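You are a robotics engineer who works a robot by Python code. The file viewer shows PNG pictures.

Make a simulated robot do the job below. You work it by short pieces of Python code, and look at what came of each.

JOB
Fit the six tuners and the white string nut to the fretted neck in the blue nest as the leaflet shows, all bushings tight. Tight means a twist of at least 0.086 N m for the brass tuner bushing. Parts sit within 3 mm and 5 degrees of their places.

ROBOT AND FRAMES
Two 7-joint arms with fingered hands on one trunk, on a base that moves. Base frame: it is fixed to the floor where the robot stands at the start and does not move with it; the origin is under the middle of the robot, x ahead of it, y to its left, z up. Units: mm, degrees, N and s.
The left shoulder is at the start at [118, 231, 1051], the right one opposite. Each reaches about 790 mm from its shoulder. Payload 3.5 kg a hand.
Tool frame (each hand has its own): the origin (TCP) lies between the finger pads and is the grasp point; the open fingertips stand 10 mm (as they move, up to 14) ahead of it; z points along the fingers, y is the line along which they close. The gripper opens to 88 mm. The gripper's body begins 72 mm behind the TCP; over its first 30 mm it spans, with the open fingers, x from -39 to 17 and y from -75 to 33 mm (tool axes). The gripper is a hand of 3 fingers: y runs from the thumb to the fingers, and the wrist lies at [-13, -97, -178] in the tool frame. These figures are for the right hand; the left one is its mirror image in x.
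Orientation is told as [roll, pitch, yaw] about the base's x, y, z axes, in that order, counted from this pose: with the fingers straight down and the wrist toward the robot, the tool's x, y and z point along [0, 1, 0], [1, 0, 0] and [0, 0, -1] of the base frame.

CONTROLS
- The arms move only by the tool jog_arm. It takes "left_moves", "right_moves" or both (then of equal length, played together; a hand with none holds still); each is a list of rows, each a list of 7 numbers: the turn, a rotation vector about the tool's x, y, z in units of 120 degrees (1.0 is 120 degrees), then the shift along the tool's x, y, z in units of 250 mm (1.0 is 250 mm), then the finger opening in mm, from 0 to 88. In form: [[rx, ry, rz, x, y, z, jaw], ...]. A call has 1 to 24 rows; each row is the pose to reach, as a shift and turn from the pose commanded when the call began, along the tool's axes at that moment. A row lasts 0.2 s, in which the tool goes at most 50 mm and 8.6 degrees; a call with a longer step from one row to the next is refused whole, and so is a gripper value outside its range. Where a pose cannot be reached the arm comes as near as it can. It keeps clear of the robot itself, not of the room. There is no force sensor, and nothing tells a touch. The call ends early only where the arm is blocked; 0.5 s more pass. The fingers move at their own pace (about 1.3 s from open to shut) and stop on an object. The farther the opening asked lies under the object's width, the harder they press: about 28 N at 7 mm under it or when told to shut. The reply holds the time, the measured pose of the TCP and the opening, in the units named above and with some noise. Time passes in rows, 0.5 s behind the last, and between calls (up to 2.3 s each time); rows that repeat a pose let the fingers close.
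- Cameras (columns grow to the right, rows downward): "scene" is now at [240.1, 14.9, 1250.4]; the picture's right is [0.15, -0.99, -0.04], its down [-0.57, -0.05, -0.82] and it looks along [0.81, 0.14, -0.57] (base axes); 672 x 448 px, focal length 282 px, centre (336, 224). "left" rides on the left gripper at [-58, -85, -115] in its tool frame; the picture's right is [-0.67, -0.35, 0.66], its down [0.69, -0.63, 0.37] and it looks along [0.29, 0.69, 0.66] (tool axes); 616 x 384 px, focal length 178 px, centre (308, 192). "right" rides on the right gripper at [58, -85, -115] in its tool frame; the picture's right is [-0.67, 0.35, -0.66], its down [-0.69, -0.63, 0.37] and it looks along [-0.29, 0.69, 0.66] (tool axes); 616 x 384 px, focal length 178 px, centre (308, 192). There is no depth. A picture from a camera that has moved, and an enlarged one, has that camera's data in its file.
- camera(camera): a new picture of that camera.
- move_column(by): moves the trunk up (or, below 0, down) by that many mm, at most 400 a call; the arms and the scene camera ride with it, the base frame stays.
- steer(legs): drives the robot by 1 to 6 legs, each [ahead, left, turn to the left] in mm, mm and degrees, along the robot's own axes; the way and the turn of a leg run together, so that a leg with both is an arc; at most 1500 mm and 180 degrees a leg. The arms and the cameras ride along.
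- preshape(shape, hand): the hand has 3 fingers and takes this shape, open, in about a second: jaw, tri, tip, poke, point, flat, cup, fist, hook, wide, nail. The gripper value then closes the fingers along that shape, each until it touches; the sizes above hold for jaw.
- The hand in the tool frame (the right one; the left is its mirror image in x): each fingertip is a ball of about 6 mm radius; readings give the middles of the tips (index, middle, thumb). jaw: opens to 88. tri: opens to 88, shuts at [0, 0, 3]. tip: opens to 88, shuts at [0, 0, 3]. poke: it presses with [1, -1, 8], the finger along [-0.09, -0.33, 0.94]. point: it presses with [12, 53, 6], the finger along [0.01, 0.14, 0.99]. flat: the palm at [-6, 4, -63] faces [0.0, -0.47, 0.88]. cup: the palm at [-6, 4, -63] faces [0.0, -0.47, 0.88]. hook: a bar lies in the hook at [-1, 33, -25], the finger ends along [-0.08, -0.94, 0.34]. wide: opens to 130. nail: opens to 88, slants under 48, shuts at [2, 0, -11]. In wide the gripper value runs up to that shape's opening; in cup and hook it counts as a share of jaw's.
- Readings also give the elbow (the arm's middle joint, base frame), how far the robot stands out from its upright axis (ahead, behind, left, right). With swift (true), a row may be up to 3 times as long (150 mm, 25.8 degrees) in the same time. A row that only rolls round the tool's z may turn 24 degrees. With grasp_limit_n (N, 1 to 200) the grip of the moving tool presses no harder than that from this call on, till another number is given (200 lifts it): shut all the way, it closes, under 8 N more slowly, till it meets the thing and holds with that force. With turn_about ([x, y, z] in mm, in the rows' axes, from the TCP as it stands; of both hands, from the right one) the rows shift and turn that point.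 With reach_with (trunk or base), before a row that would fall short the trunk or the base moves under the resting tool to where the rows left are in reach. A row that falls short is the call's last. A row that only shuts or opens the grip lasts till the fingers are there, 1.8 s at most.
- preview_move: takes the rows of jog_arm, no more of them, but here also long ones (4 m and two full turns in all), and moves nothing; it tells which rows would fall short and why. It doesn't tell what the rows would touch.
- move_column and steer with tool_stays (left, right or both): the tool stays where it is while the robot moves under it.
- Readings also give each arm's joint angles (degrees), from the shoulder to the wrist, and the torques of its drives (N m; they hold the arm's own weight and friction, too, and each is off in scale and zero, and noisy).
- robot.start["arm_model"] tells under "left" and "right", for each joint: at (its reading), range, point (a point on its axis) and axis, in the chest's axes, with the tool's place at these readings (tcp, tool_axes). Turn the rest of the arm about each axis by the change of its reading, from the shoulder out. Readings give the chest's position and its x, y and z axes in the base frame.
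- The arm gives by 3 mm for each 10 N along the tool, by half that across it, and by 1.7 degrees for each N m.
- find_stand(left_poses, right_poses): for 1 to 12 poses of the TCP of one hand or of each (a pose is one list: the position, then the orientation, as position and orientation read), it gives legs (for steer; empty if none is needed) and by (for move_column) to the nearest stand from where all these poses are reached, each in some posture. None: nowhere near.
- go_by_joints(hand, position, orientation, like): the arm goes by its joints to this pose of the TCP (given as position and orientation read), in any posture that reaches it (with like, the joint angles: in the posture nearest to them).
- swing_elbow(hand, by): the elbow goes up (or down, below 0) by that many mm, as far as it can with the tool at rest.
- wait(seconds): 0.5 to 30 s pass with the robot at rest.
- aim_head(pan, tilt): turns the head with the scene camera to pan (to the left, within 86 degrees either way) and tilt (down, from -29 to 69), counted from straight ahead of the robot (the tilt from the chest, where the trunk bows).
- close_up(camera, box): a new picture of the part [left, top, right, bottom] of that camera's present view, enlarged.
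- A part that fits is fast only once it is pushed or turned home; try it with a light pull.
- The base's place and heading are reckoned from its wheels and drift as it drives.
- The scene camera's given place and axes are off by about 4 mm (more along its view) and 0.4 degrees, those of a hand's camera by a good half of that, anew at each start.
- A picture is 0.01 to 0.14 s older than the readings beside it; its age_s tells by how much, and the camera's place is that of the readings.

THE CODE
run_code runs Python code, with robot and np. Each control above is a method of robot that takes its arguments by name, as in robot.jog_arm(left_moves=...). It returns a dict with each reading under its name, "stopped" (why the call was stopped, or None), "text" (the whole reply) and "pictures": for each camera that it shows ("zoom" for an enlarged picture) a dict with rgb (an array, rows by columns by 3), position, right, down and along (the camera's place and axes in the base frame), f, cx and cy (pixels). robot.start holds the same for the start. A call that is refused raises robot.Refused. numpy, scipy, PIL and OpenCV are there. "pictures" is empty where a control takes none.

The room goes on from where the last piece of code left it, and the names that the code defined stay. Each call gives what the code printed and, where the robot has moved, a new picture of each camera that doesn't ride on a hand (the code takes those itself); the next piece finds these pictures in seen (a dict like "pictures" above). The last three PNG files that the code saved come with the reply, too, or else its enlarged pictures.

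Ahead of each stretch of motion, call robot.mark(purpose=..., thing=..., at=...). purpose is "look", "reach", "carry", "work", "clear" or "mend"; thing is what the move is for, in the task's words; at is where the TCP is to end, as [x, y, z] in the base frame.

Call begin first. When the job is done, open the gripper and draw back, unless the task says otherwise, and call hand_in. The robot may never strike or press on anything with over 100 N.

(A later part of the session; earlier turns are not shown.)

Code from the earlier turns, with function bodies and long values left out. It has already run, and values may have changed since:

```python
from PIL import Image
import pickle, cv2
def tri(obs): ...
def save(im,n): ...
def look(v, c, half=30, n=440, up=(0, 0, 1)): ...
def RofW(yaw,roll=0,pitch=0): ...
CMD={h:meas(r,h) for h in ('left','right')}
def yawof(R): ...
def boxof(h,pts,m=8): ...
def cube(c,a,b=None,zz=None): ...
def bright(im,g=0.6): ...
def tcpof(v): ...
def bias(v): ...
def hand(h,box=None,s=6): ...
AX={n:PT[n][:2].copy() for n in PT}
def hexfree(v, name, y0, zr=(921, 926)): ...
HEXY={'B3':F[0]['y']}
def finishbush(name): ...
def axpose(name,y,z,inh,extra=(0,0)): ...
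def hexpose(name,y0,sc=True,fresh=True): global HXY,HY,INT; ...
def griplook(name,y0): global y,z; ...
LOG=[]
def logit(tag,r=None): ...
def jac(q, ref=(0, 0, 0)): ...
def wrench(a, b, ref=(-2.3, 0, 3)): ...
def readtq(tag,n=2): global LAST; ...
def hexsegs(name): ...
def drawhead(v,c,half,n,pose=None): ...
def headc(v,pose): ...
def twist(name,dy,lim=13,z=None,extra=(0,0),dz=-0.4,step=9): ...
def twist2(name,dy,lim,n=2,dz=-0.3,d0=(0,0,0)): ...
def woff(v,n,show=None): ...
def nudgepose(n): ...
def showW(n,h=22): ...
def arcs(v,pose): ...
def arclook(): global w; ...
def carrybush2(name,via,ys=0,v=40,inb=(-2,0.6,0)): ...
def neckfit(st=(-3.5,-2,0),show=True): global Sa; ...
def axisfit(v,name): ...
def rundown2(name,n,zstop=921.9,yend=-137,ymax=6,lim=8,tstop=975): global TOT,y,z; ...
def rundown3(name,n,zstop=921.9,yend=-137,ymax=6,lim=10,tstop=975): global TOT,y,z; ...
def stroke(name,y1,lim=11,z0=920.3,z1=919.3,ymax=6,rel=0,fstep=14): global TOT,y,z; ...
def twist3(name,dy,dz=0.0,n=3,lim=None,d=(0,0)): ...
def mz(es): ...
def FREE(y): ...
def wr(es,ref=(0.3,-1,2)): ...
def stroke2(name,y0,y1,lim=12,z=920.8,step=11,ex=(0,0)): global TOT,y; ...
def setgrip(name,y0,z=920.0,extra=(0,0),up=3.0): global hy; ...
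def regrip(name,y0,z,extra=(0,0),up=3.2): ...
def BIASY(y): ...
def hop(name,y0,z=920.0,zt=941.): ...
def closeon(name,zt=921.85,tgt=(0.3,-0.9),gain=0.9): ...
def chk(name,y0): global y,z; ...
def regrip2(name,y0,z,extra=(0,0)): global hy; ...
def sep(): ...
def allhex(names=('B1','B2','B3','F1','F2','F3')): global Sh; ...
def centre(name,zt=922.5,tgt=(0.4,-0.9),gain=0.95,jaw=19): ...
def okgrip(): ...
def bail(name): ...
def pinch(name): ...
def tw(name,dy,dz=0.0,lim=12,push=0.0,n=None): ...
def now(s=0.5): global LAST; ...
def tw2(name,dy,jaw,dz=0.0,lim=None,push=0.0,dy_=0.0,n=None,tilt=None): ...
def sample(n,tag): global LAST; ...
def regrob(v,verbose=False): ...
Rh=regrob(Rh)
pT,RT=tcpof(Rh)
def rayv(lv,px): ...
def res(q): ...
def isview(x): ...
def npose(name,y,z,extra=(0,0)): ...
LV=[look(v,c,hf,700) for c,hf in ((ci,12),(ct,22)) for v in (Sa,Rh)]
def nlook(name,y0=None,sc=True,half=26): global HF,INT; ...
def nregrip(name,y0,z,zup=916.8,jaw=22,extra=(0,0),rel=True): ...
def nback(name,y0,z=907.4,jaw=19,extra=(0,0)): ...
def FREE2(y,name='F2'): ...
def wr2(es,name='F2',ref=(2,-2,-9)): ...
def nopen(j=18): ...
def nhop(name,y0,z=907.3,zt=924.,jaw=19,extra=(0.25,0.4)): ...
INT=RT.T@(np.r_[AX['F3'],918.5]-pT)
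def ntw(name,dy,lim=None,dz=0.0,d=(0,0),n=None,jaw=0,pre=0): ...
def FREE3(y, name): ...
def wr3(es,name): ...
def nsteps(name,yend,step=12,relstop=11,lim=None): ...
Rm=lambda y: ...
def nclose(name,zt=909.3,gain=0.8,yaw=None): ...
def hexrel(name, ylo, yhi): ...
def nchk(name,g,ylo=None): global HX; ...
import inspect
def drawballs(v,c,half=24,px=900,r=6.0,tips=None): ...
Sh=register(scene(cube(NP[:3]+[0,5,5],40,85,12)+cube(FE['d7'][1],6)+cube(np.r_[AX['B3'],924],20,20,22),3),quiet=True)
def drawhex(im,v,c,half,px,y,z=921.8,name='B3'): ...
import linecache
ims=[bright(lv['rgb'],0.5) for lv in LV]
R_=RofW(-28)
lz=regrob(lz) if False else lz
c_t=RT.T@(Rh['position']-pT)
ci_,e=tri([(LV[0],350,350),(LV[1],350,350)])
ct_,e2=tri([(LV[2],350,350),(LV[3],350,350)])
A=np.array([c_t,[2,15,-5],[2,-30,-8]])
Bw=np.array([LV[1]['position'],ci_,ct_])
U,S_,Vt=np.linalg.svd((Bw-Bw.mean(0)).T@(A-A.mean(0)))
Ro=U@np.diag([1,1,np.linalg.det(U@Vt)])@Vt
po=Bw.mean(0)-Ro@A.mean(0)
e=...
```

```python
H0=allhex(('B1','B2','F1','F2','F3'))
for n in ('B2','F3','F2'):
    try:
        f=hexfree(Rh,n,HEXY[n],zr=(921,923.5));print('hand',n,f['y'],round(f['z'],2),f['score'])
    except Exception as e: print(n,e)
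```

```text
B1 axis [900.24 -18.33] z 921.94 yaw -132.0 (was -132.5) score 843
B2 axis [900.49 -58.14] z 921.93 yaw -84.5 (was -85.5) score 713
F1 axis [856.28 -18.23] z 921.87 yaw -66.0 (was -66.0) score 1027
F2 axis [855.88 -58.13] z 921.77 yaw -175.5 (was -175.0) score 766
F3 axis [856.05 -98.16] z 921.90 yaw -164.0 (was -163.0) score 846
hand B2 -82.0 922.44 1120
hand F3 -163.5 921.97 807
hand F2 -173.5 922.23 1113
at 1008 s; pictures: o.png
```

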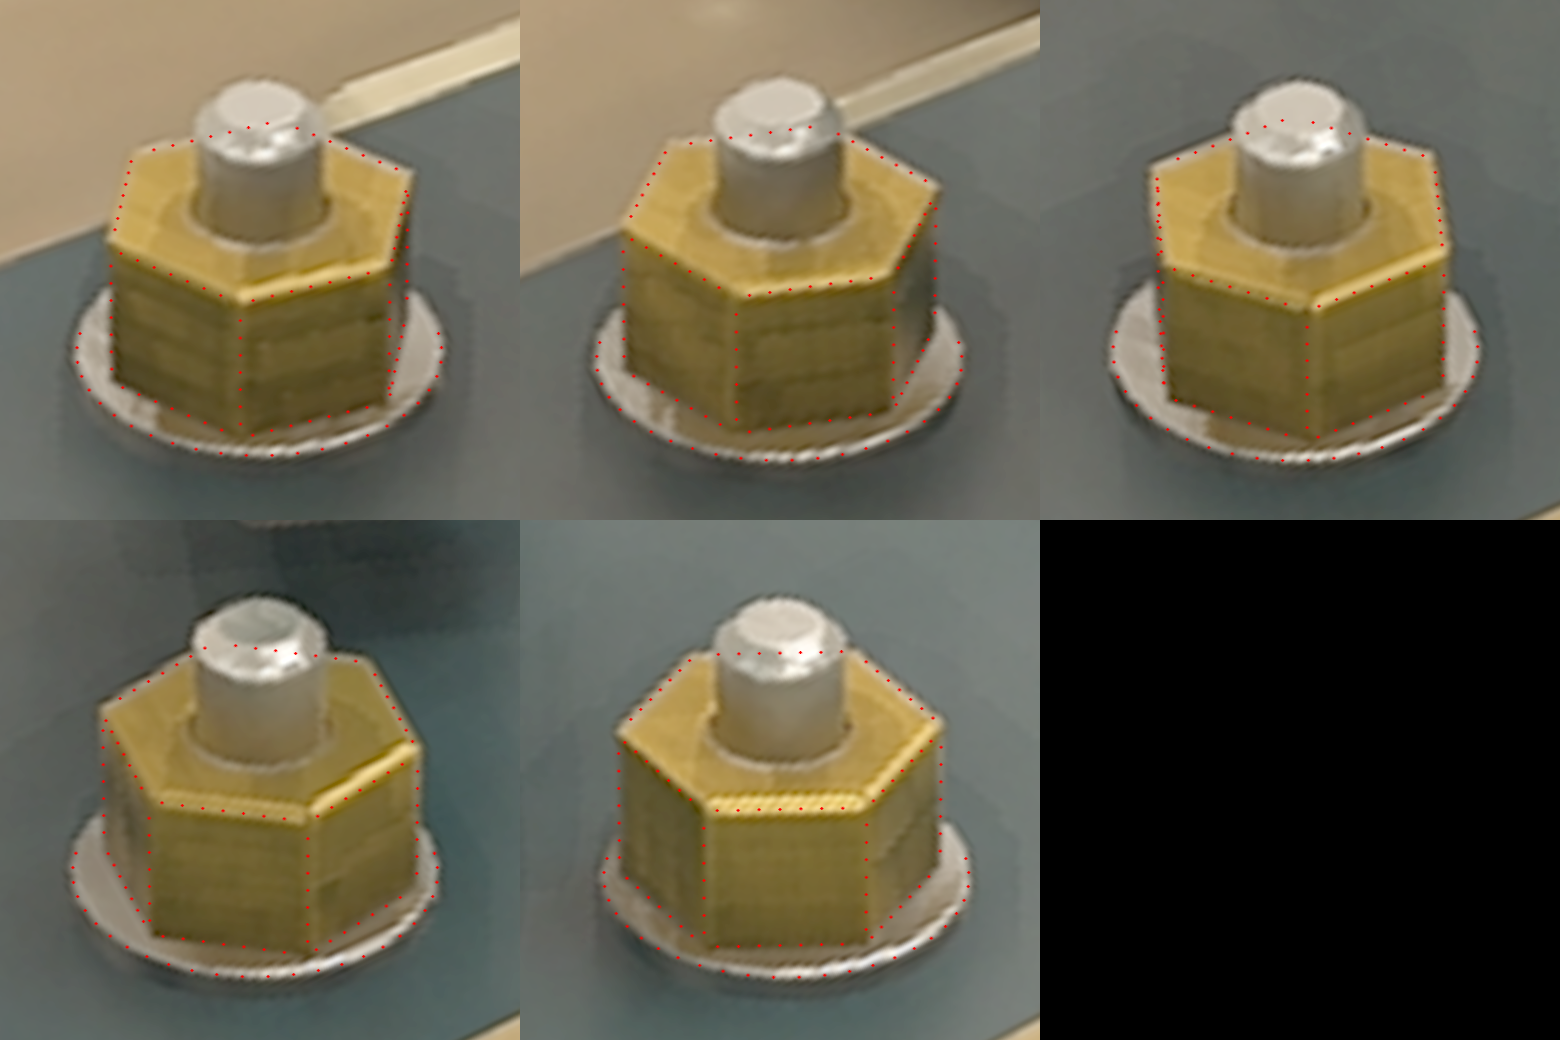

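```python
hexsegs('B3');inh=np.array([2.3,-1.9])
nback('B3',-29.5,z=907.3,extra=(0.5,0.5))
nlook('B3',-31)
```

```text
right t 1008.7 p [900.13 -99.54 907.9 ] yaw -29.7 err [-1.84  0.69  0.6 ] [-0.03  0.36 -0.16] open 18.4 
[12.31, 0.07, 6.96, -1.74, -0.36, -0.26, -0.02]
reg [ 0.45 -0.41  0.51 -0.08  0.04  0.08] [0.13 0.12 0.09] score 175 n 15 alt None
bias [[-1.96, -0.07, 1.5], [-0.11, 0.4, -0.07]]
TCP [ 900.02 -100.31  908.8 ] yaw -29.6 axis in tool [ 2.13 -1.14 -9.75] | hex [(-11.0, 921.9, 180), (-27.5, 922.03, 815)] | op 18.4 [[2.0, 15.9, -10.0], [-7.1, -3.3, -39.3], [2.5, -16.9, -11.2]]
at 1009 s; pictures: scene, o.png
```

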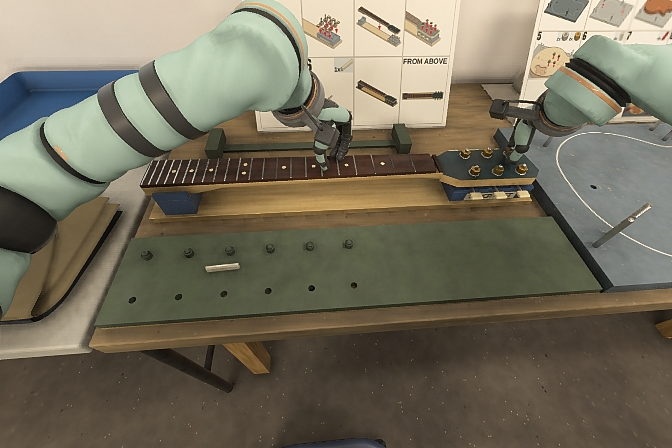

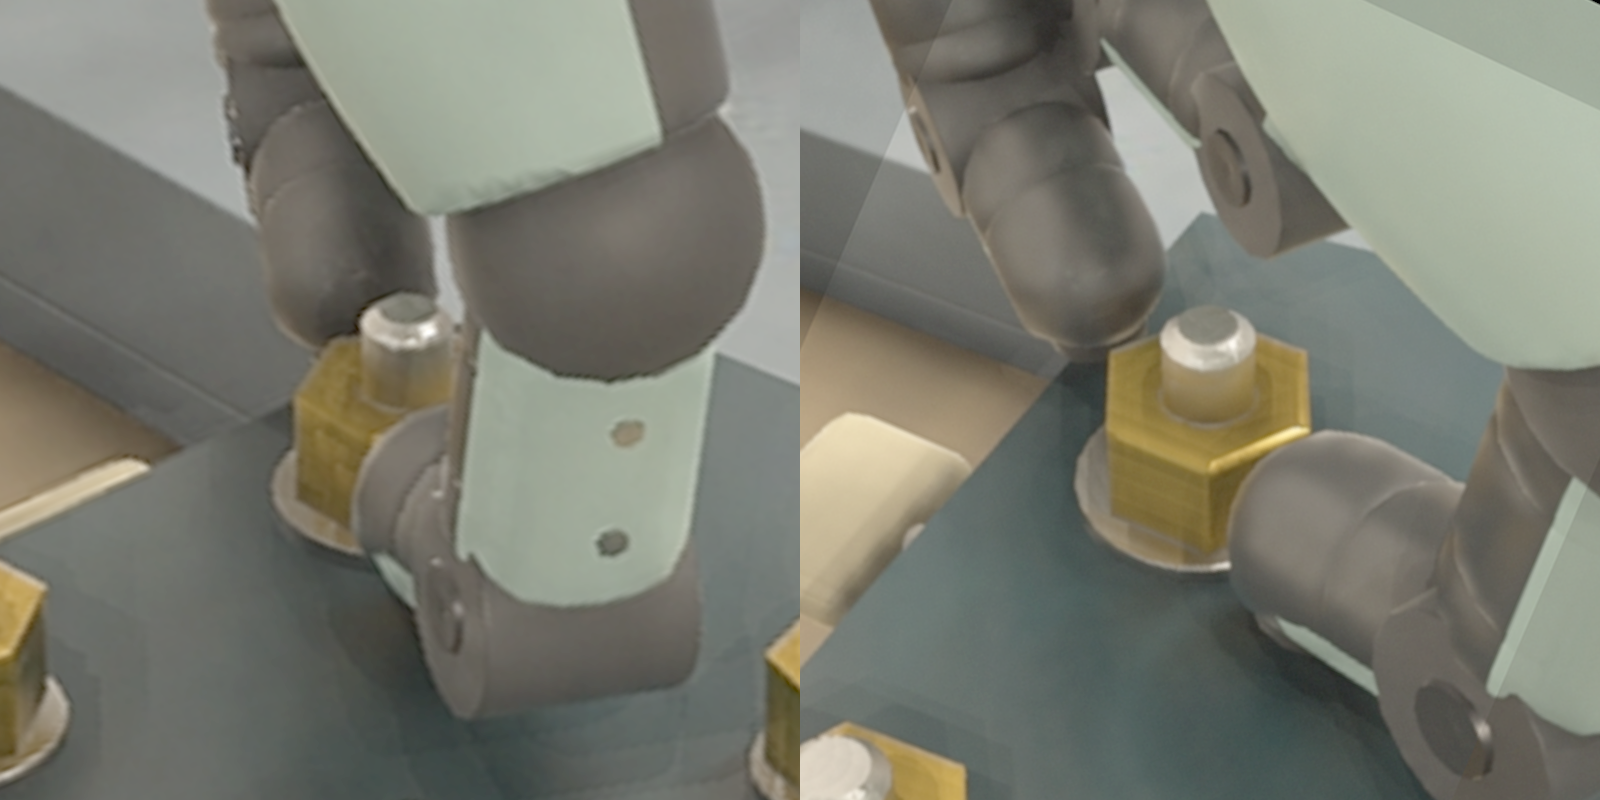

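```python
def bnow(): 
    b=bias(Rh);return np.r_[b[0],b[1]]
def give(bl,bf,INTl):
    # load from the arm's give: loaded bias minus free bias
    d=bl-bf;R=CMD['right'][1];dt=R.T@d[:3];F=-dt*[6.7,6.7,3.3];M=d[5]/1.7
    Ma=M-(INTl[0]*F[1]-INTl[1]*F[0])/1000
    print('   give: F',F.round(1),'M tcp %.3f  M axis %.3f'%(M,Ma));return Ma
ok=nclose('B3',yaw=-28,zt=909.5)
if ok:
    ntw('B3',-1,dz=905.0-CMD['right'][0][2],n=2,d=(0,-0.3))
    ntw('B3',-10,lim=13,pre=2,n=2,d=(-0.3,0))
    g=LOG[-1:];nchk('B3',g);BL=bnow();IL=INT.copy();Rload=Rh
```

```text
right t 1010.2 p [ 898.82 -100.71  910.4 ] yaw -27.9 err [-3.67 -0.07  2.52] [0.01 0.22 0.05] open 8.2 
   closed [[2.6, 9.7, -9.6], [-6.4, -3.0, -44.3], [1.8, -11.8, -12.3]] sep 21.5 OK
right t 1010.9 p [ 900.56 -100.17  909.  ] yaw -28.8 err [-1.64  0.33  4.  ] [0.28 0.3  0.25] open 8.7 
    [[2.6, 9.7, -9.6], [1.8, -11.8, -12.3]] sep 21.5 [9.2, -1.88, 5.06, -0.12, 0.57, -0.26, 0.05]
right t 1011.9 p [ 900.3  -100.42  908.7 ] yaw -38.9 err [-1.3   0.28  3.7 ] [0.28 0.03 0.16] open 7.8 
    [[4.9, 8.4, -10.3], [0.7, -12.4, -12.3]] sep 20.8 [10.74, -2.03, 4.87, -0.62, 0.38, -0.75, 0.04]
reg [-0.27 -1.35  0.62 -0.11  0.09  0.27] [0.15 0.12 0.08] score 153 n 15 alt None
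bias [[-1.67, -0.69, 4.08], [0.17, 0.12, 0.42]]
TCP [ 899.92 -101.4   909.08] yaw -38.6 axis in tool [ 2.86 -2.06 -9.49] | hex [(-33.0, 921.47, 421)] | op 7.8 [[4.9, 8.4, -10.3], [-7.1, -1.7, -48.1], [0.7, -12.4, -12.3]]
   ==> hex -32.5 (score 416) rel 6.1 wrench [ 5.002 -0.208  8.078 -0.048] tips x 4.9 0.7 sep 20.8 TCP z 909.08 gauge 0.010
at 1012 s; pictures: scene, o.png
```

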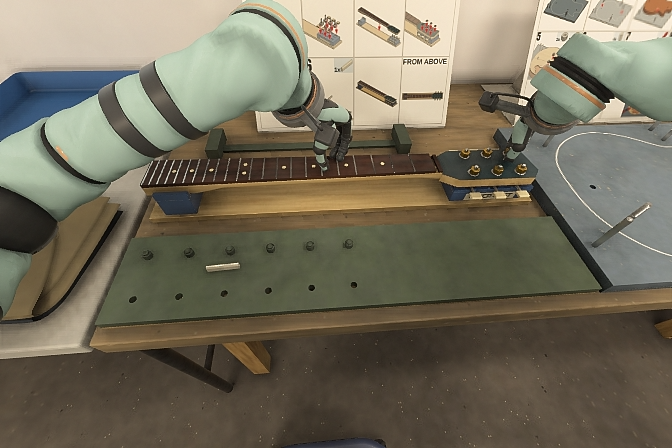

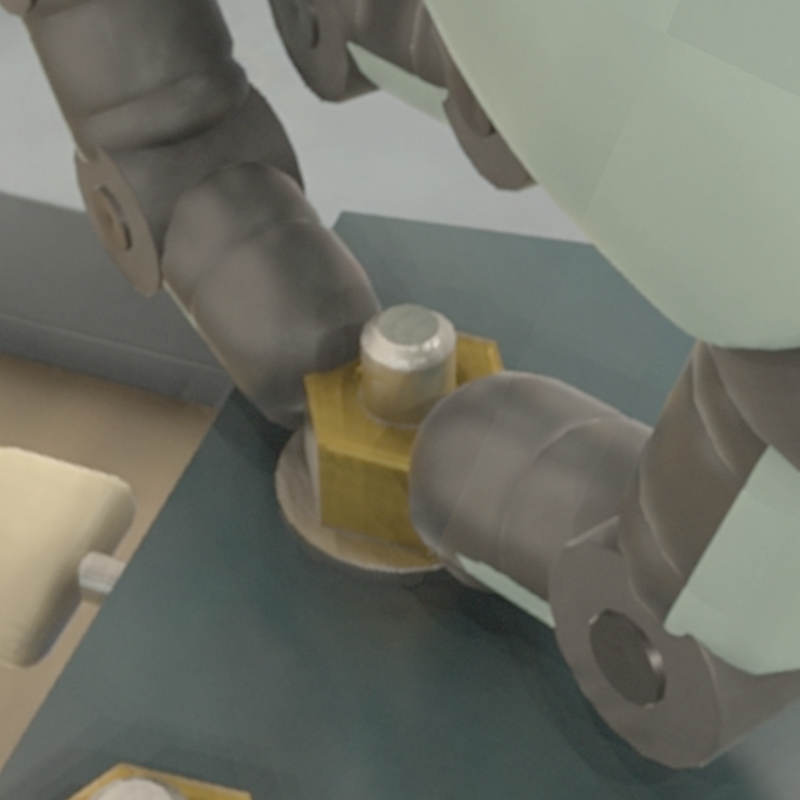

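```python
ntw('B3',-6,n=1,d=(-0.7,0))
g=LOG[-1:];nchk('B3',g);BL=bnow();IL=INT.copy();Rload=Rh
```

```text
right t 1012.6 p [ 900.12 -100.05  908.8 ] yaw -44.7 err [-0.74  1.09  3.8 ] [ 0.07 -0.21  0.26] open 7.7 
    [[4.9, 8.4, -10.3], [-0.1, -11.7, -12.0]] sep 20.1 [10.1, -0.99, 4.56, -0.64, 0.52, 0.08, 0.04]
reg [-0.01 -0.89 -0.07 -0.07  0.    0.03] [0.15 0.12 0.08] score 135 n 15 alt None
bias [[-1.14, 0.17, 4.26], [-0.0, -0.21, 0.29]]
TCP [ 899.72 -100.96  909.26] yaw -44.7 axis in tool [ 2.43 -1.86 -9.31] | hex [(-33.00000000000001, 921.5, 390)] | op 7.7 [[4.9, 8.4, -10.3], [-7.1, -1.7, -48.1], [-0.1, -11.7, -12.0]]
   ==> hex -31.5 (score 379) rel 13.2 wrench [ 0.36  -2.078  6.536  0.114] tips x 4.9 -0.1 sep 20.1 TCP z 909.26 gauge 0.072
at 1013 s; pictures: scene, o.png
```

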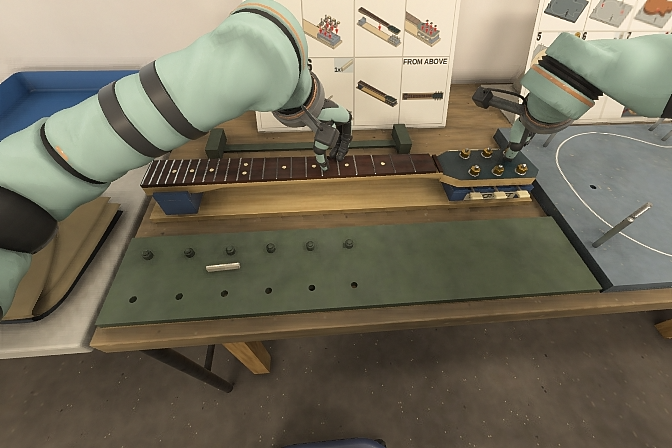

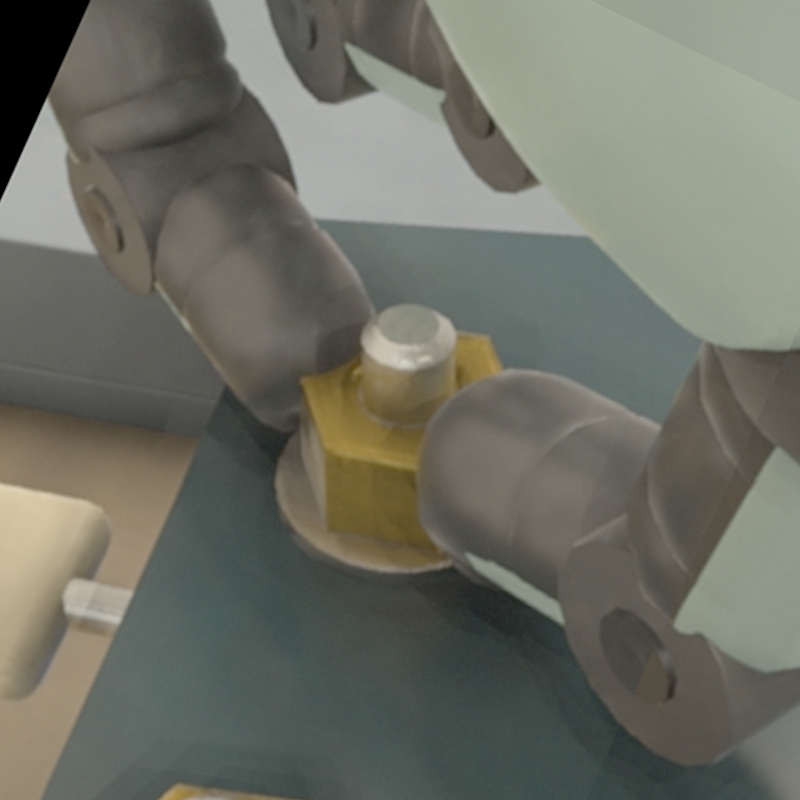

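```python
ntw('B3',-3,n=1,lim=15,d=(-0.8,0.1))
g=LOG[-1:];nchk('B3',g);BL=bnow();IL=INT.copy();Rload=Rh;im1=np.array(Image.open('o.png').convert('RGB'))
nopen(19);logit('B3 nopen');nlook('B3',-32,sc=False);give(BL,bnow(),IL);print(hexrel('B3',-45,-20))
save(np.hstack([im1,np.array(Image.open('o.png').convert('RGB'))]),'o.png')
```

```text
right t 1013.2 p [900.6  -99.86 908.9 ] yaw -47.5 err [0.37 1.85 3.9 ] [0.22 0.06 0.45] open 7.0 
    [[2.5, 6.8, -10.7], [3.5, -11.4, -12.7]] sep 18.2 [8.96, -0.27, 3.54, 0.2, 0.61, 0.91, -0.1]
reg [-0.64 -0.8  -0.06 -0.1   0.02  0.04] [0.15 0.12 0.09] score 133 n 13 alt (126, array([-0.7, -0.5,  0.4]))
bias [[-0.09, 0.87, 4.34], [0.11, 0.08, 0.49]]
TCP [ 900.13 -100.83  909.34] yaw -47.5 axis in tool [ 1.91 -2.2  -9.23] | hex [(-43.00000000000001, 921.66, 290)] | op 7.0 [[2.5, 6.8, -10.7], [-7.1, -1.7, -48.1], [3.5, -11.4, -12.7]]
   ==> hex -43.5 (score 289) rel 4.0 wrench [-4.851 -3.349  5.981  0.12 ] tips x 2.5 3.5 sep 18.2 TCP z 909.34 gauge -0.035
right t 1014.4 p [ 898.33 -101.82  906.1 ] yaw -47.8 err [-1.9  -0.12  1.1 ] [0.23 0.34 0.25] open 19.7 
[[1.8, 15.6, -11.1], [-6.8, -2.9, -41.0], [1.7, -15.9, -12.0]]
reg [-0.46  0.02 -0.61 -0.08 -0.01  0.04] [0.15 0.11 0.09] score 132 n 15 alt None
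bias [[-1.84, -0.2, 1.55], [0.15, 0.34, 0.29]]
TCP [ 898.39 -101.91  906.55] yaw -47.7 axis in tool [  3.88  -1.78 -12.01] | hex [(-43.0, 921.91, 808)] | op 19.7 [[1.8, 15.6, -11.1], [-6.8, -2.9, -41.0], [1.7, -15.9, -12.0]]
   give: F [-13.5  -3.1   9.1] M tcp 0.121  M axis 0.156
(807, -43.0, 921.9400000000003, 1.1102230246251565e-16)
at 1014 s; pictures: scene, o.png
```

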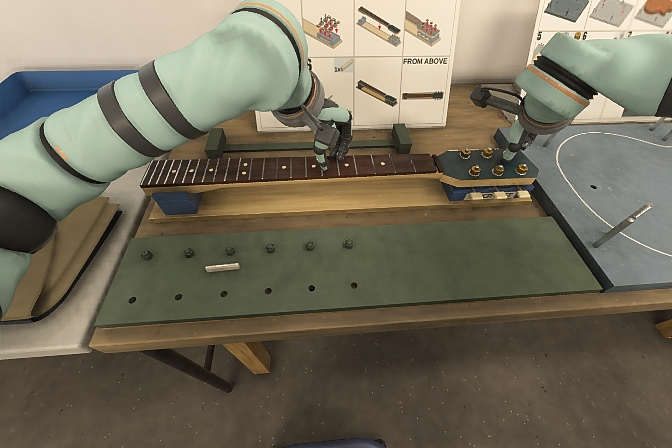

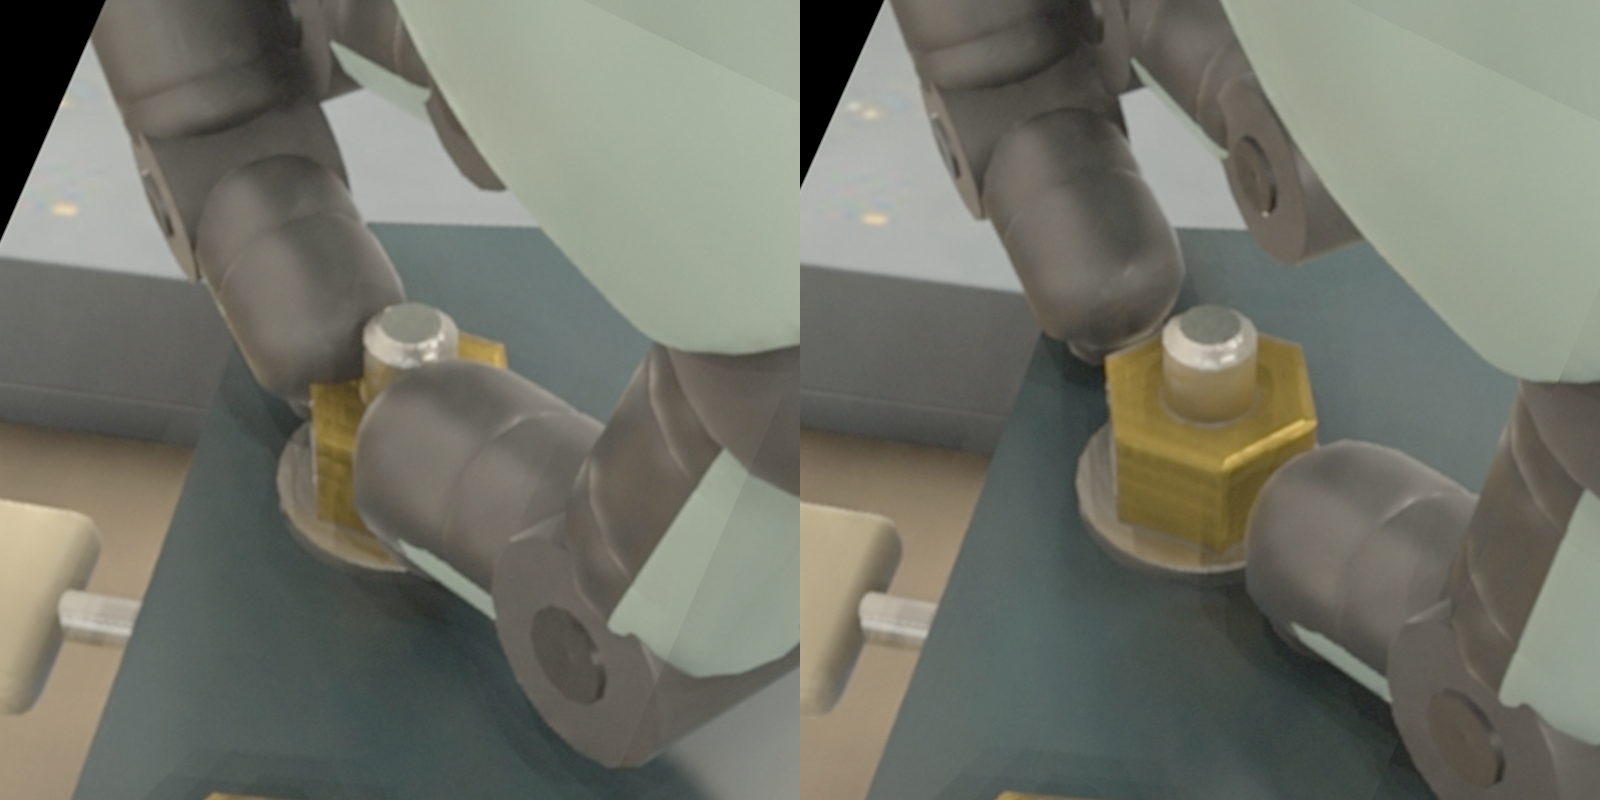

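```python
HEXY['B3']=-102.;hexsegs('B3')
i0=[i for i,e in enumerate(LOG) if 'ngrip' in e['tag']][0]
grp=[];cur=None
for e in LOG[i0:]:
    if not any(k in e['tag'] for k in ('ntwist','nhold','ngrip')): cur=None;continue
    if 'nhold' in e['tag'] and cur is not None: cur.append(e)
    else: cur=[e];grp.append(cur)
for g in grp:
    n=g[0]['tag'][:2];w=wr3(g,n);T=np.mean([e['tips'] for e in g],0)
    print(g[0]['tag'],len(g),'yaw %4.0f z %.1f'%(yawof(g[0]['R']),g[0]['p'][2]),'idx x %.1f th x %.1f sep %.1f'%(T[0,0],T[2,0],T[0,1]-T[2,1]),'F',w[:3].round(1),'Mz %.3f'%w[3],np.mean([e['t'] for e in g],0)[4:].round(2))
```

```text
F2 ngrip 1 yaw  -28 z 908.2 idx x 2.9 th x 2.6 sep 21.2 F [-0.6 -3.2  1.2] Mz -0.024 [ 0.28  0.04 -0.06]
F2 ntwist 1 yaw  -73 z 908.2 idx x 2.9 th x 2.3 sep 18.2 F [-0.1 -4.4 11.9] Mz -0.009 [ 1.16 -0.07 -0.14]
F2 ntwist 1 yaw -123 z 907.4 idx x 3.6 th x 1.4 sep 17.7 F [ 0.4 -3.6 15.6] Mz 0.036 [ 0.64 -0.31 -0.11]
F2 ngrip 1 yaw  -12 z 907.3 idx x 2.4 th x 2.0 sep 21.3 F [ 1.  -0.7  0.9] Mz 0.059 [-0.22 -0.21  0.08]
F2 ntwist 1 yaw  -24 z 904.3 idx x 2.4 th x 2.1 sep 20.9 F [-2.7 -2.7  2.8] Mz 0.056 [ 0.16  0.48 -0.06]
F2 ntwist 4 yaw  -38 z 904.3 idx x 3.9 th x 1.9 sep 19.8 F [-1.1 -3.5  4.4] Mz 0.030 [ 0.55  0.22 -0.06]
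F2 ntwist 3 yaw  -52 z 904.3 idx x 3.9 th x 1.8 sep 19.6 F [-4.  -1.5  3.3] Mz 0.049 [ 0.44  0.62 -0.09]
F2 ntwist 3 yaw  -66 z 904.3 idx x 3.9 th x 1.0 sep 18.6 F [-0.3 -0.2  4.6] Mz 0.058 [0.1  0.1  0.02]
F2 ngrip 1 yaw   -2 z 907.0 idx x 3.2 th x 1.5 sep 22.3 F [ 0.4 -0.5  3.8] Mz 0.061 [0.06 0.03 0.04]
F2 ntwist 3 yaw  -14 z 904.0 idx x 3.2 th x 1.3 sep 22.5 F [ 2.2 -1.3  7.1] Mz 0.023 [ 0.44 -0.1   0.02]
F2 ntwist 3 yaw  -32 z 904.0 idx x 2.7 th x 0.7 sep 18.9 F [-4.1 -3.5  6. ] Mz 0.116 [ 0.71  0.83 -0.09]
F2 ntwist 4 yaw  -42 z 904.0 idx x 2.8 th x 0.1 sep 19.2 F [-3.8 -3.6  7.1] Mz 0.100 [ 0.94  0.75 -0.1 ]
F2 ntwist 4 yaw  -52 z 904.0 idx x 5.2 th x 0.8 sep 19.3 F [-1.5 -4.5  7.2] Mz 0.088 [ 1.03  0.3  -0.06]
F2 ngrip 1 yaw  -22 z 907.2 idx x 3.6 th x 2.1 sep 21.8 F [-1.3 -2.3 -0.7] Mz -0.007 [-0.08  0.07 -0.04]
F2 ntwist 1 yaw  -26 z 903.6 idx x 3.6 th x 1.2 sep 21.6 F [-0.9 -3.8  7.5] Mz 0.017 [ 0.71  0.4  -0.1 ]
F2 ntwist 4 yaw  -38 z 903.6 idx x 3.0 th x 0.7 sep 19.7 F [-3.4 -2.6  4.1] Mz 0.027 [ 0.5   0.55 -0.11]
F2 ntwist 1 yaw  -52 z 903.6 idx x 3.0 th x 0.7 sep 19.7 F [-3.5 -1.5  6.7] Mz 0.059 [ 0.72  0.61 -0.1 ]
F2 ntwist 3 yaw  -66 z 903.6 idx x 3.5 th x 0.8 sep 16.0 F [-4.1 -3.  -0.4] Mz -0.064 [ 0.47  0.49 -0.17]
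F2 ngrip 1 yaw    0 z 907.4 idx x 3.4 th x 1.4 sep 20.7 F [ 1.1 -1.5  0.5] Mz -0.112 [-0.02 -0.3  -0.06]
F2 ntwist 1 yaw   -8 z 904.8 idx x 3.1 th x 0.7 sep 21.8 F [ 1.  -1.7  4.8] Mz 0.056 [0.21 0.08 0.03]
F2 ntwist 3 yaw  -26 z 904.8 idx x 2.2 th x -1.0 sep 21.5 F [ 1.3 -1.2  4.6] Mz 0.082 [ 0.16 -0.09  0.07]
F2 ngrip 1 yaw    6 z 906.9 idx x 2.5 th x 2.0 sep 21.8 F [ 0.3 -2.5  0. ] Mz 0.014 [0.04 0.   0.01]
F2 ntwist 1 yaw    5 z 903.7 idx x 2.9 th x 2.0 sep 21.5 F [ 1.2 -2.4  5.2] Mz -0.147 [ 0.25  0.12 -0.14]
F2 ntwist 1 yaw    4 z 903.7 idx x 3.3 th x 1.4 sep 19.9 F [ 1.3 -1.7  7.2] Mz 0.022 [ 0.34  0.25 -0.01]
F2 ntwist 5 yaw   -7 z 903.7 idx x 3.3 th x -1.3 sep 21.2 F [-1.9 -1.9  7.2] Mz 0.185 [0.23 0.68 0.03]
F2 ntwist 4 yaw  -13 z 903.7 idx x 3.2 th x -0.5 sep 21.5 F [-3.1 -1.4  6.9] Mz 0.240 [0.16 0.82 0.06]
F3 ngrip 1 yaw  -16 z 907.5 idx x 2.7 th x 2.3 sep 22.0 F [ 0.7 -1.4 -0.2] Mz -0.007 [-0.2  -0.28  0.02]
F3 ntwist 1 yaw  -18 z 904.4 idx x 2.7 th x 2.3 sep 22.0 F [ 1.  -1.5  7.3] Mz 0.030 [ 0.37  0.09 -0.01]
F3 ntwist 1 yaw  -30 z 904.4 idx x 3.0 th x 0.7 sep 20.4 F [1.5 0.9 6.1] Mz 0.001 [-0.03 -0.26  0.02]
F3 ntwist 1 yaw  -42 z 904.4 idx x 4.2 th x 1.2 sep 19.6 F [-0.8 -3.4  4.5] Mz 0.172 [0.5  0.3  0.06]
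F3 ntwist 1 yaw  -54 z 904.4 idx x 2.7 th x 1.2 sep 19.0 F [-8.3 -5.   5.7] Mz 0.165 [ 1.32  1.44 -0.17]
F3 ntwist 1 yaw  -64 z 904.4 idx x 5.0 th x 2.1 sep 8.0 F [-6.5 -0.7 13. ] Mz 0.035 [ 1.37  1.1  -0.24]
F3 ngrip 1 yaw  -41 z 906.9 idx x 3.1 th x 1.1 sep 22.4 F [ 0.  -2.5  0.8] Mz 0.005 [ 0.   -0.09 -0.01]
F3 ntwist 1 yaw  -42 z 903.8 idx x 3.1 th x 2.4 sep 21.9 F [-0. -0.  6.] Mz 0.042 [0.09 0.04 0.  ]
F3 ntwist 3 yaw  -54 z 903.8 idx x 3.1 th x -0.4 sep 22.2 F [-4.4 -1.2  3.8] Mz 0.095 [ 0.39  0.7  -0.06]
F3 ntwist 4 yaw  -60 z 903.8 idx x 3.5 th x 0.9 sep 18.0 F [-7.4 -4.3  5.6] Mz 0.134 [ 1.28  1.25 -0.16]
F3 ngrip 1 yaw  -44 z 906.5 idx x 2.8 th x 1.7 sep 20.7 F [-0.5 -2.7 -1.4] Mz -0.027 [-0.18 -0.1  -0.03]
F3 ntwist 1 yaw  -45 z 903.4 idx x 2.8 th x 1.7 sep 20.7 F [ 3.1 -0.1  6.8] Mz 0.013 [ 0.11 -0.45  0.05]
F3 ntwist 3 yaw  -58 z 903.4 idx x 3.2 th x 0.2 sep 18.9 F [-0.7 -1.5  4. ] Mz -0.045 [ 0.18 -0.   -0.08]
B3 ngrip 1 yaw   12 z 907.8 idx x 2.2 th x 1.7 sep 20.5 F [ 1.7 -2.3  0.4] Mz 0.043 [ 0.1  -0.05  0.07]
B3 ntwist 1 yaw   11 z 904.3 idx x 2.2 th x 2.0 sep 21.2 F [ 2.9 -3.5  5.3] Mz 0.026 [0.37 0.41 0.03]
B3 ntwist 3 yaw   -3 z 904.3 idx x 3.8 th x 1.2 sep 20.6 F [-2.7 -0.6  4.2] Mz 0.029 [-0.34  0.26 -0.07]
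B3 ntwist 3 yaw  -21 z 904.3 idx x 3.8 th x 1.7 sep 20.8 F [-0.  -0.9  6.5] Mz 0.063 [0.24 0.14 0.  ]
B3 ntwist 3 yaw  -37 z 904.6 idx x 3.3 th x 1.0 sep 17.5 F [-4.7 -3.1  2.5] Mz 0.141 [ 0.26  0.78 -0.05]
B3 ngrip 1 yaw  -26 z 907.8 idx x 3.0 th x 1.8 sep 21.7 F [ 0.  -2.4 -0.6] Mz 0.002 [-0.08 -0.16  0.  ]
B3 ntwist 1 yaw  -28 z 904.9 idx x 3.0 th x 1.8 sep 21.7 F [ 0.9 -3.4  6.2] Mz 0.013 [ 0.5   0.09 -0.04]
B3 ntwist 2 yaw  -44 z 904.9 idx x 4.1 th x 0.2 sep 18.3 F [ 0.8 -1.5  5.9] Mz 0.072 [ 0.34 -0.04  0.03]
B3 ngrip 1 yaw  -26 z 907.1 idx x 3.2 th x 1.6 sep 21.7 F [-0.8 -2.9 -0.3] Mz 0.004 [ 0.05  0.   -0.03]
B3 ntwist 1 yaw  -28 z 904.0 idx x 3.2 th x 1.4 sep 21.4 F [-1.4 -4.   5.8] Mz -0.001 [ 0.47  0.37 -0.11]
B3 ntwist 2 yaw  -39 z 904.0 idx x 2.5 th x 1.0 sep 15.9 F [-5.3 -6.3  9.7] Mz 0.177 [ 1.32  1.27 -0.14]
B3 ngrip 1 yaw  -28 z 907.9 idx x 2.6 th x 1.8 sep 21.5 F [ 0.9 -1.4  0.6] Mz -0.014 [-0.08 -0.29  0.01]
B3 ntwist 1 yaw  -29 z 905.0 idx x 2.6 th x 1.8 sep 21.5 F [ 3.1 -1.7  7.4] Mz 0.042 [ 0.57 -0.26  0.05]
B3 ntwist 1 yaw  -39 z 905.0 idx x 4.9 th x 0.7 sep 20.8 F [ 5.  -0.2  8.1] Mz -0.048 [ 0.38 -0.75  0.04]
B3 ntwist 1 yaw  -45 z 905.0 idx x 4.9 th x -0.1 sep 20.1 F [ 0.4 -2.1  6.5] Mz 0.114 [0.52 0.08 0.04]
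B3 ntwist 1 yaw  -48 z 905.0 idx x 2.5 th x 3.5 sep 18.2 F [-4.9 -3.3  6. ] Mz 0.120 [ 0.61  0.91 -0.1 ]
at 1014 s; pictures: none, as the robot has not moved
```

```python
inh=np.array([2.3,-1.9])
nback('B3',-40.5,z=907.3,extra=(0.7,0.4))
nlook('B3',-42)
```

```text
right t 1015.5 p [898.27 -99.39 910.  ] yaw -40.6 err [-3.45  0.9   2.7 ] [ 0.28  0.02 -0.04] open 19.7 
[13.05, 0.08, 6.55, -2.19, -0.37, -0.18, -0.01]
reg [ 0.34 -0.55 -1.34 -0.12  0.03  0.03] [0.16 0.12 0.08] score 141 n 14 alt (122, array([-0. , -0. , -0.4]))
bias [[-1.77, 0.4, 1.53], [0.16, 0.05, -0.01]]
TCP [899.95 -99.89 908.83] yaw -40.5 axis in tool [ 1.61 -1.19 -9.71] | hex [(-69.0, 920.91, 116), (-46.0, 922.0, 633)] | op 19.7 [[1.8, 15.6, -11.1], [-7.0, -3.3, -39.7], [1.7, -15.9, -12.0]]
at 1015 s; pictures: scene, o.png
```

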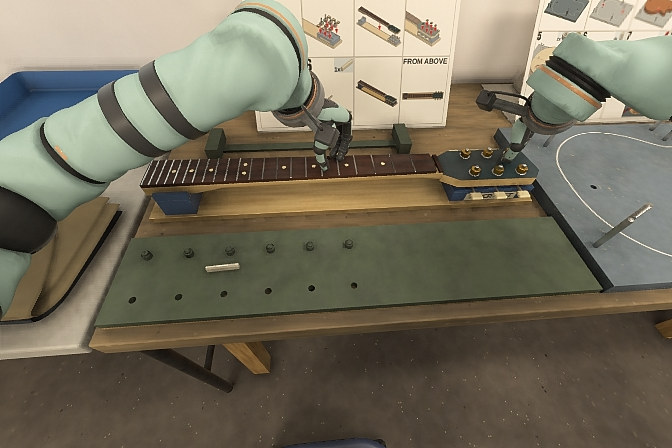

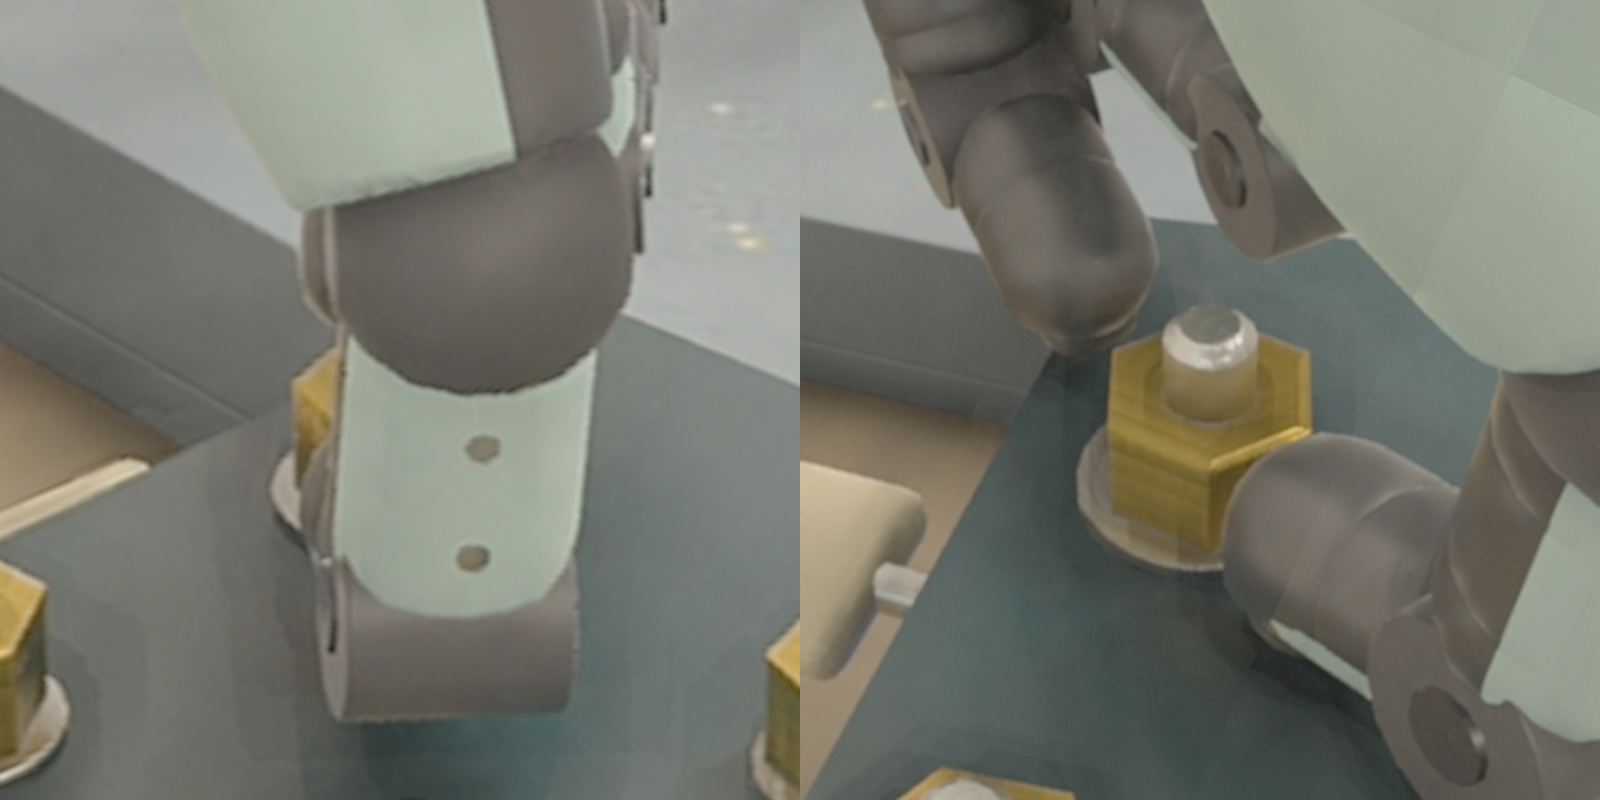

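```python
print(Rh['rgb'].shape,Rh['f'],Sh['rgb'].shape,Sh['f'])
save(np.hstack([bright(look(Rh,np.r_[AX['B3'],919],11,900)['rgb'],0.6),cv2.resize(HF[1]['im'],(900,900))]),'o.png')
```

```text
(1296, 1866, 3) 1069.2 (366, 1308, 3) 1693.0
at 1015 s; pictures: o.png
```

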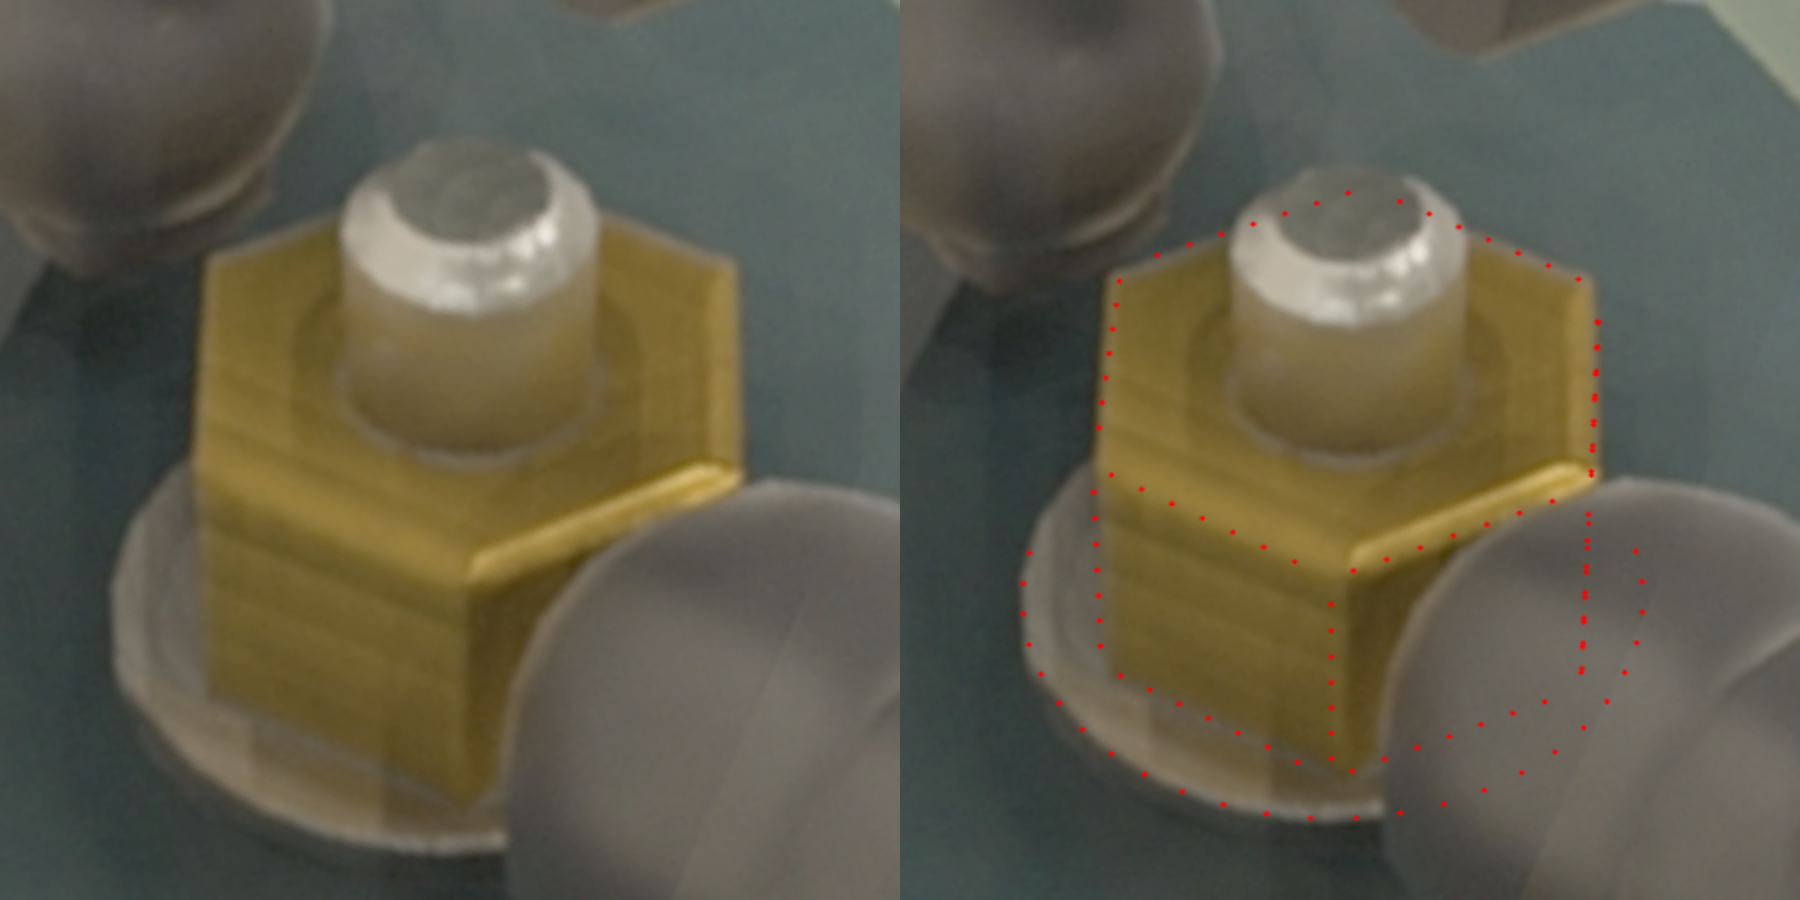

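```python
def hexpts(cam,yaw,H=8.0,h=6.5):
    P=[];T=[];a=np.radians(yaw+np.arange(6)*60);ns=np.c_[np.cos(a),np.sin(a),np.zeros(6)];ch=np.linalg.norm(cam[:2])
    cs=[(n@cam-h)/ch for n in ns];fac=[c>FACM for c in cs];s=np.linspace(-3.1,3.1,14)[:,None];Z=np.array([0,0,1.])
    for k,n in enumerate(ns):
        t=np.array([-n[1],n[0],0])
        if not fac[k]: P.append(n*(h-0.12)+t*s-0.1*Z);T.append(t+0*s)
        else:
            P.append(n*(h-0.08)+t*s-(H-0.1)*Z);T.append(t+0*s)
            P.append(n*(h-0.03)+t*s-0.42*Z);T.append(t+0*s)
        if fac[k] or fac[(k+1)%6]:
            P.append((n+t*np.tan(np.pi/6))*(h-0.06)+(s-H/2)*Z);T.append(Z+0*s)
    return np.concatenate(P),np.concatenate(T)
FACM=0.2
def hexang(v,name,y0,show=False):
    # two passes with different margins for side faces; the edge set is kept the same within a pass
    global FACM
    out=[]
    for m in (0.16,0.3):
        FACM=m;f=hexfree(v,name,y0,zr=(921.2,922.8));out.append((f['y'],int(f['score'])))
    FACM=0.2;return out
for v,y0 in ((Rh,-43),(Rload,-43)): print(hexang(v,'B3',y0))
H0=allhex(('B1','B2','F1','F2','F3'))
```

```text
[(-43.0, 630), (-43.0, 630)]
[(-37.0, 200), (-43.0, 197)]
B1 axis [900.1 -18.4] z 921.87 yaw -133.0 (was -132.5) score 771
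B2 axis [900.42 -58.08] z 921.94 yaw -85.5 (was -85.5) score 713
F1 axis [856.18 -18.19] z 921.96 yaw -64.0 (was -66.0) score 881
F2 axis [855.68 -58.01] z 921.90 yaw -175.0 (was -175.0) score 777
F3 axis [855.91 -98.07] z 922.03 yaw -163.5 (was -163.0) score 860
at 1015 s; pictures: o.png
```

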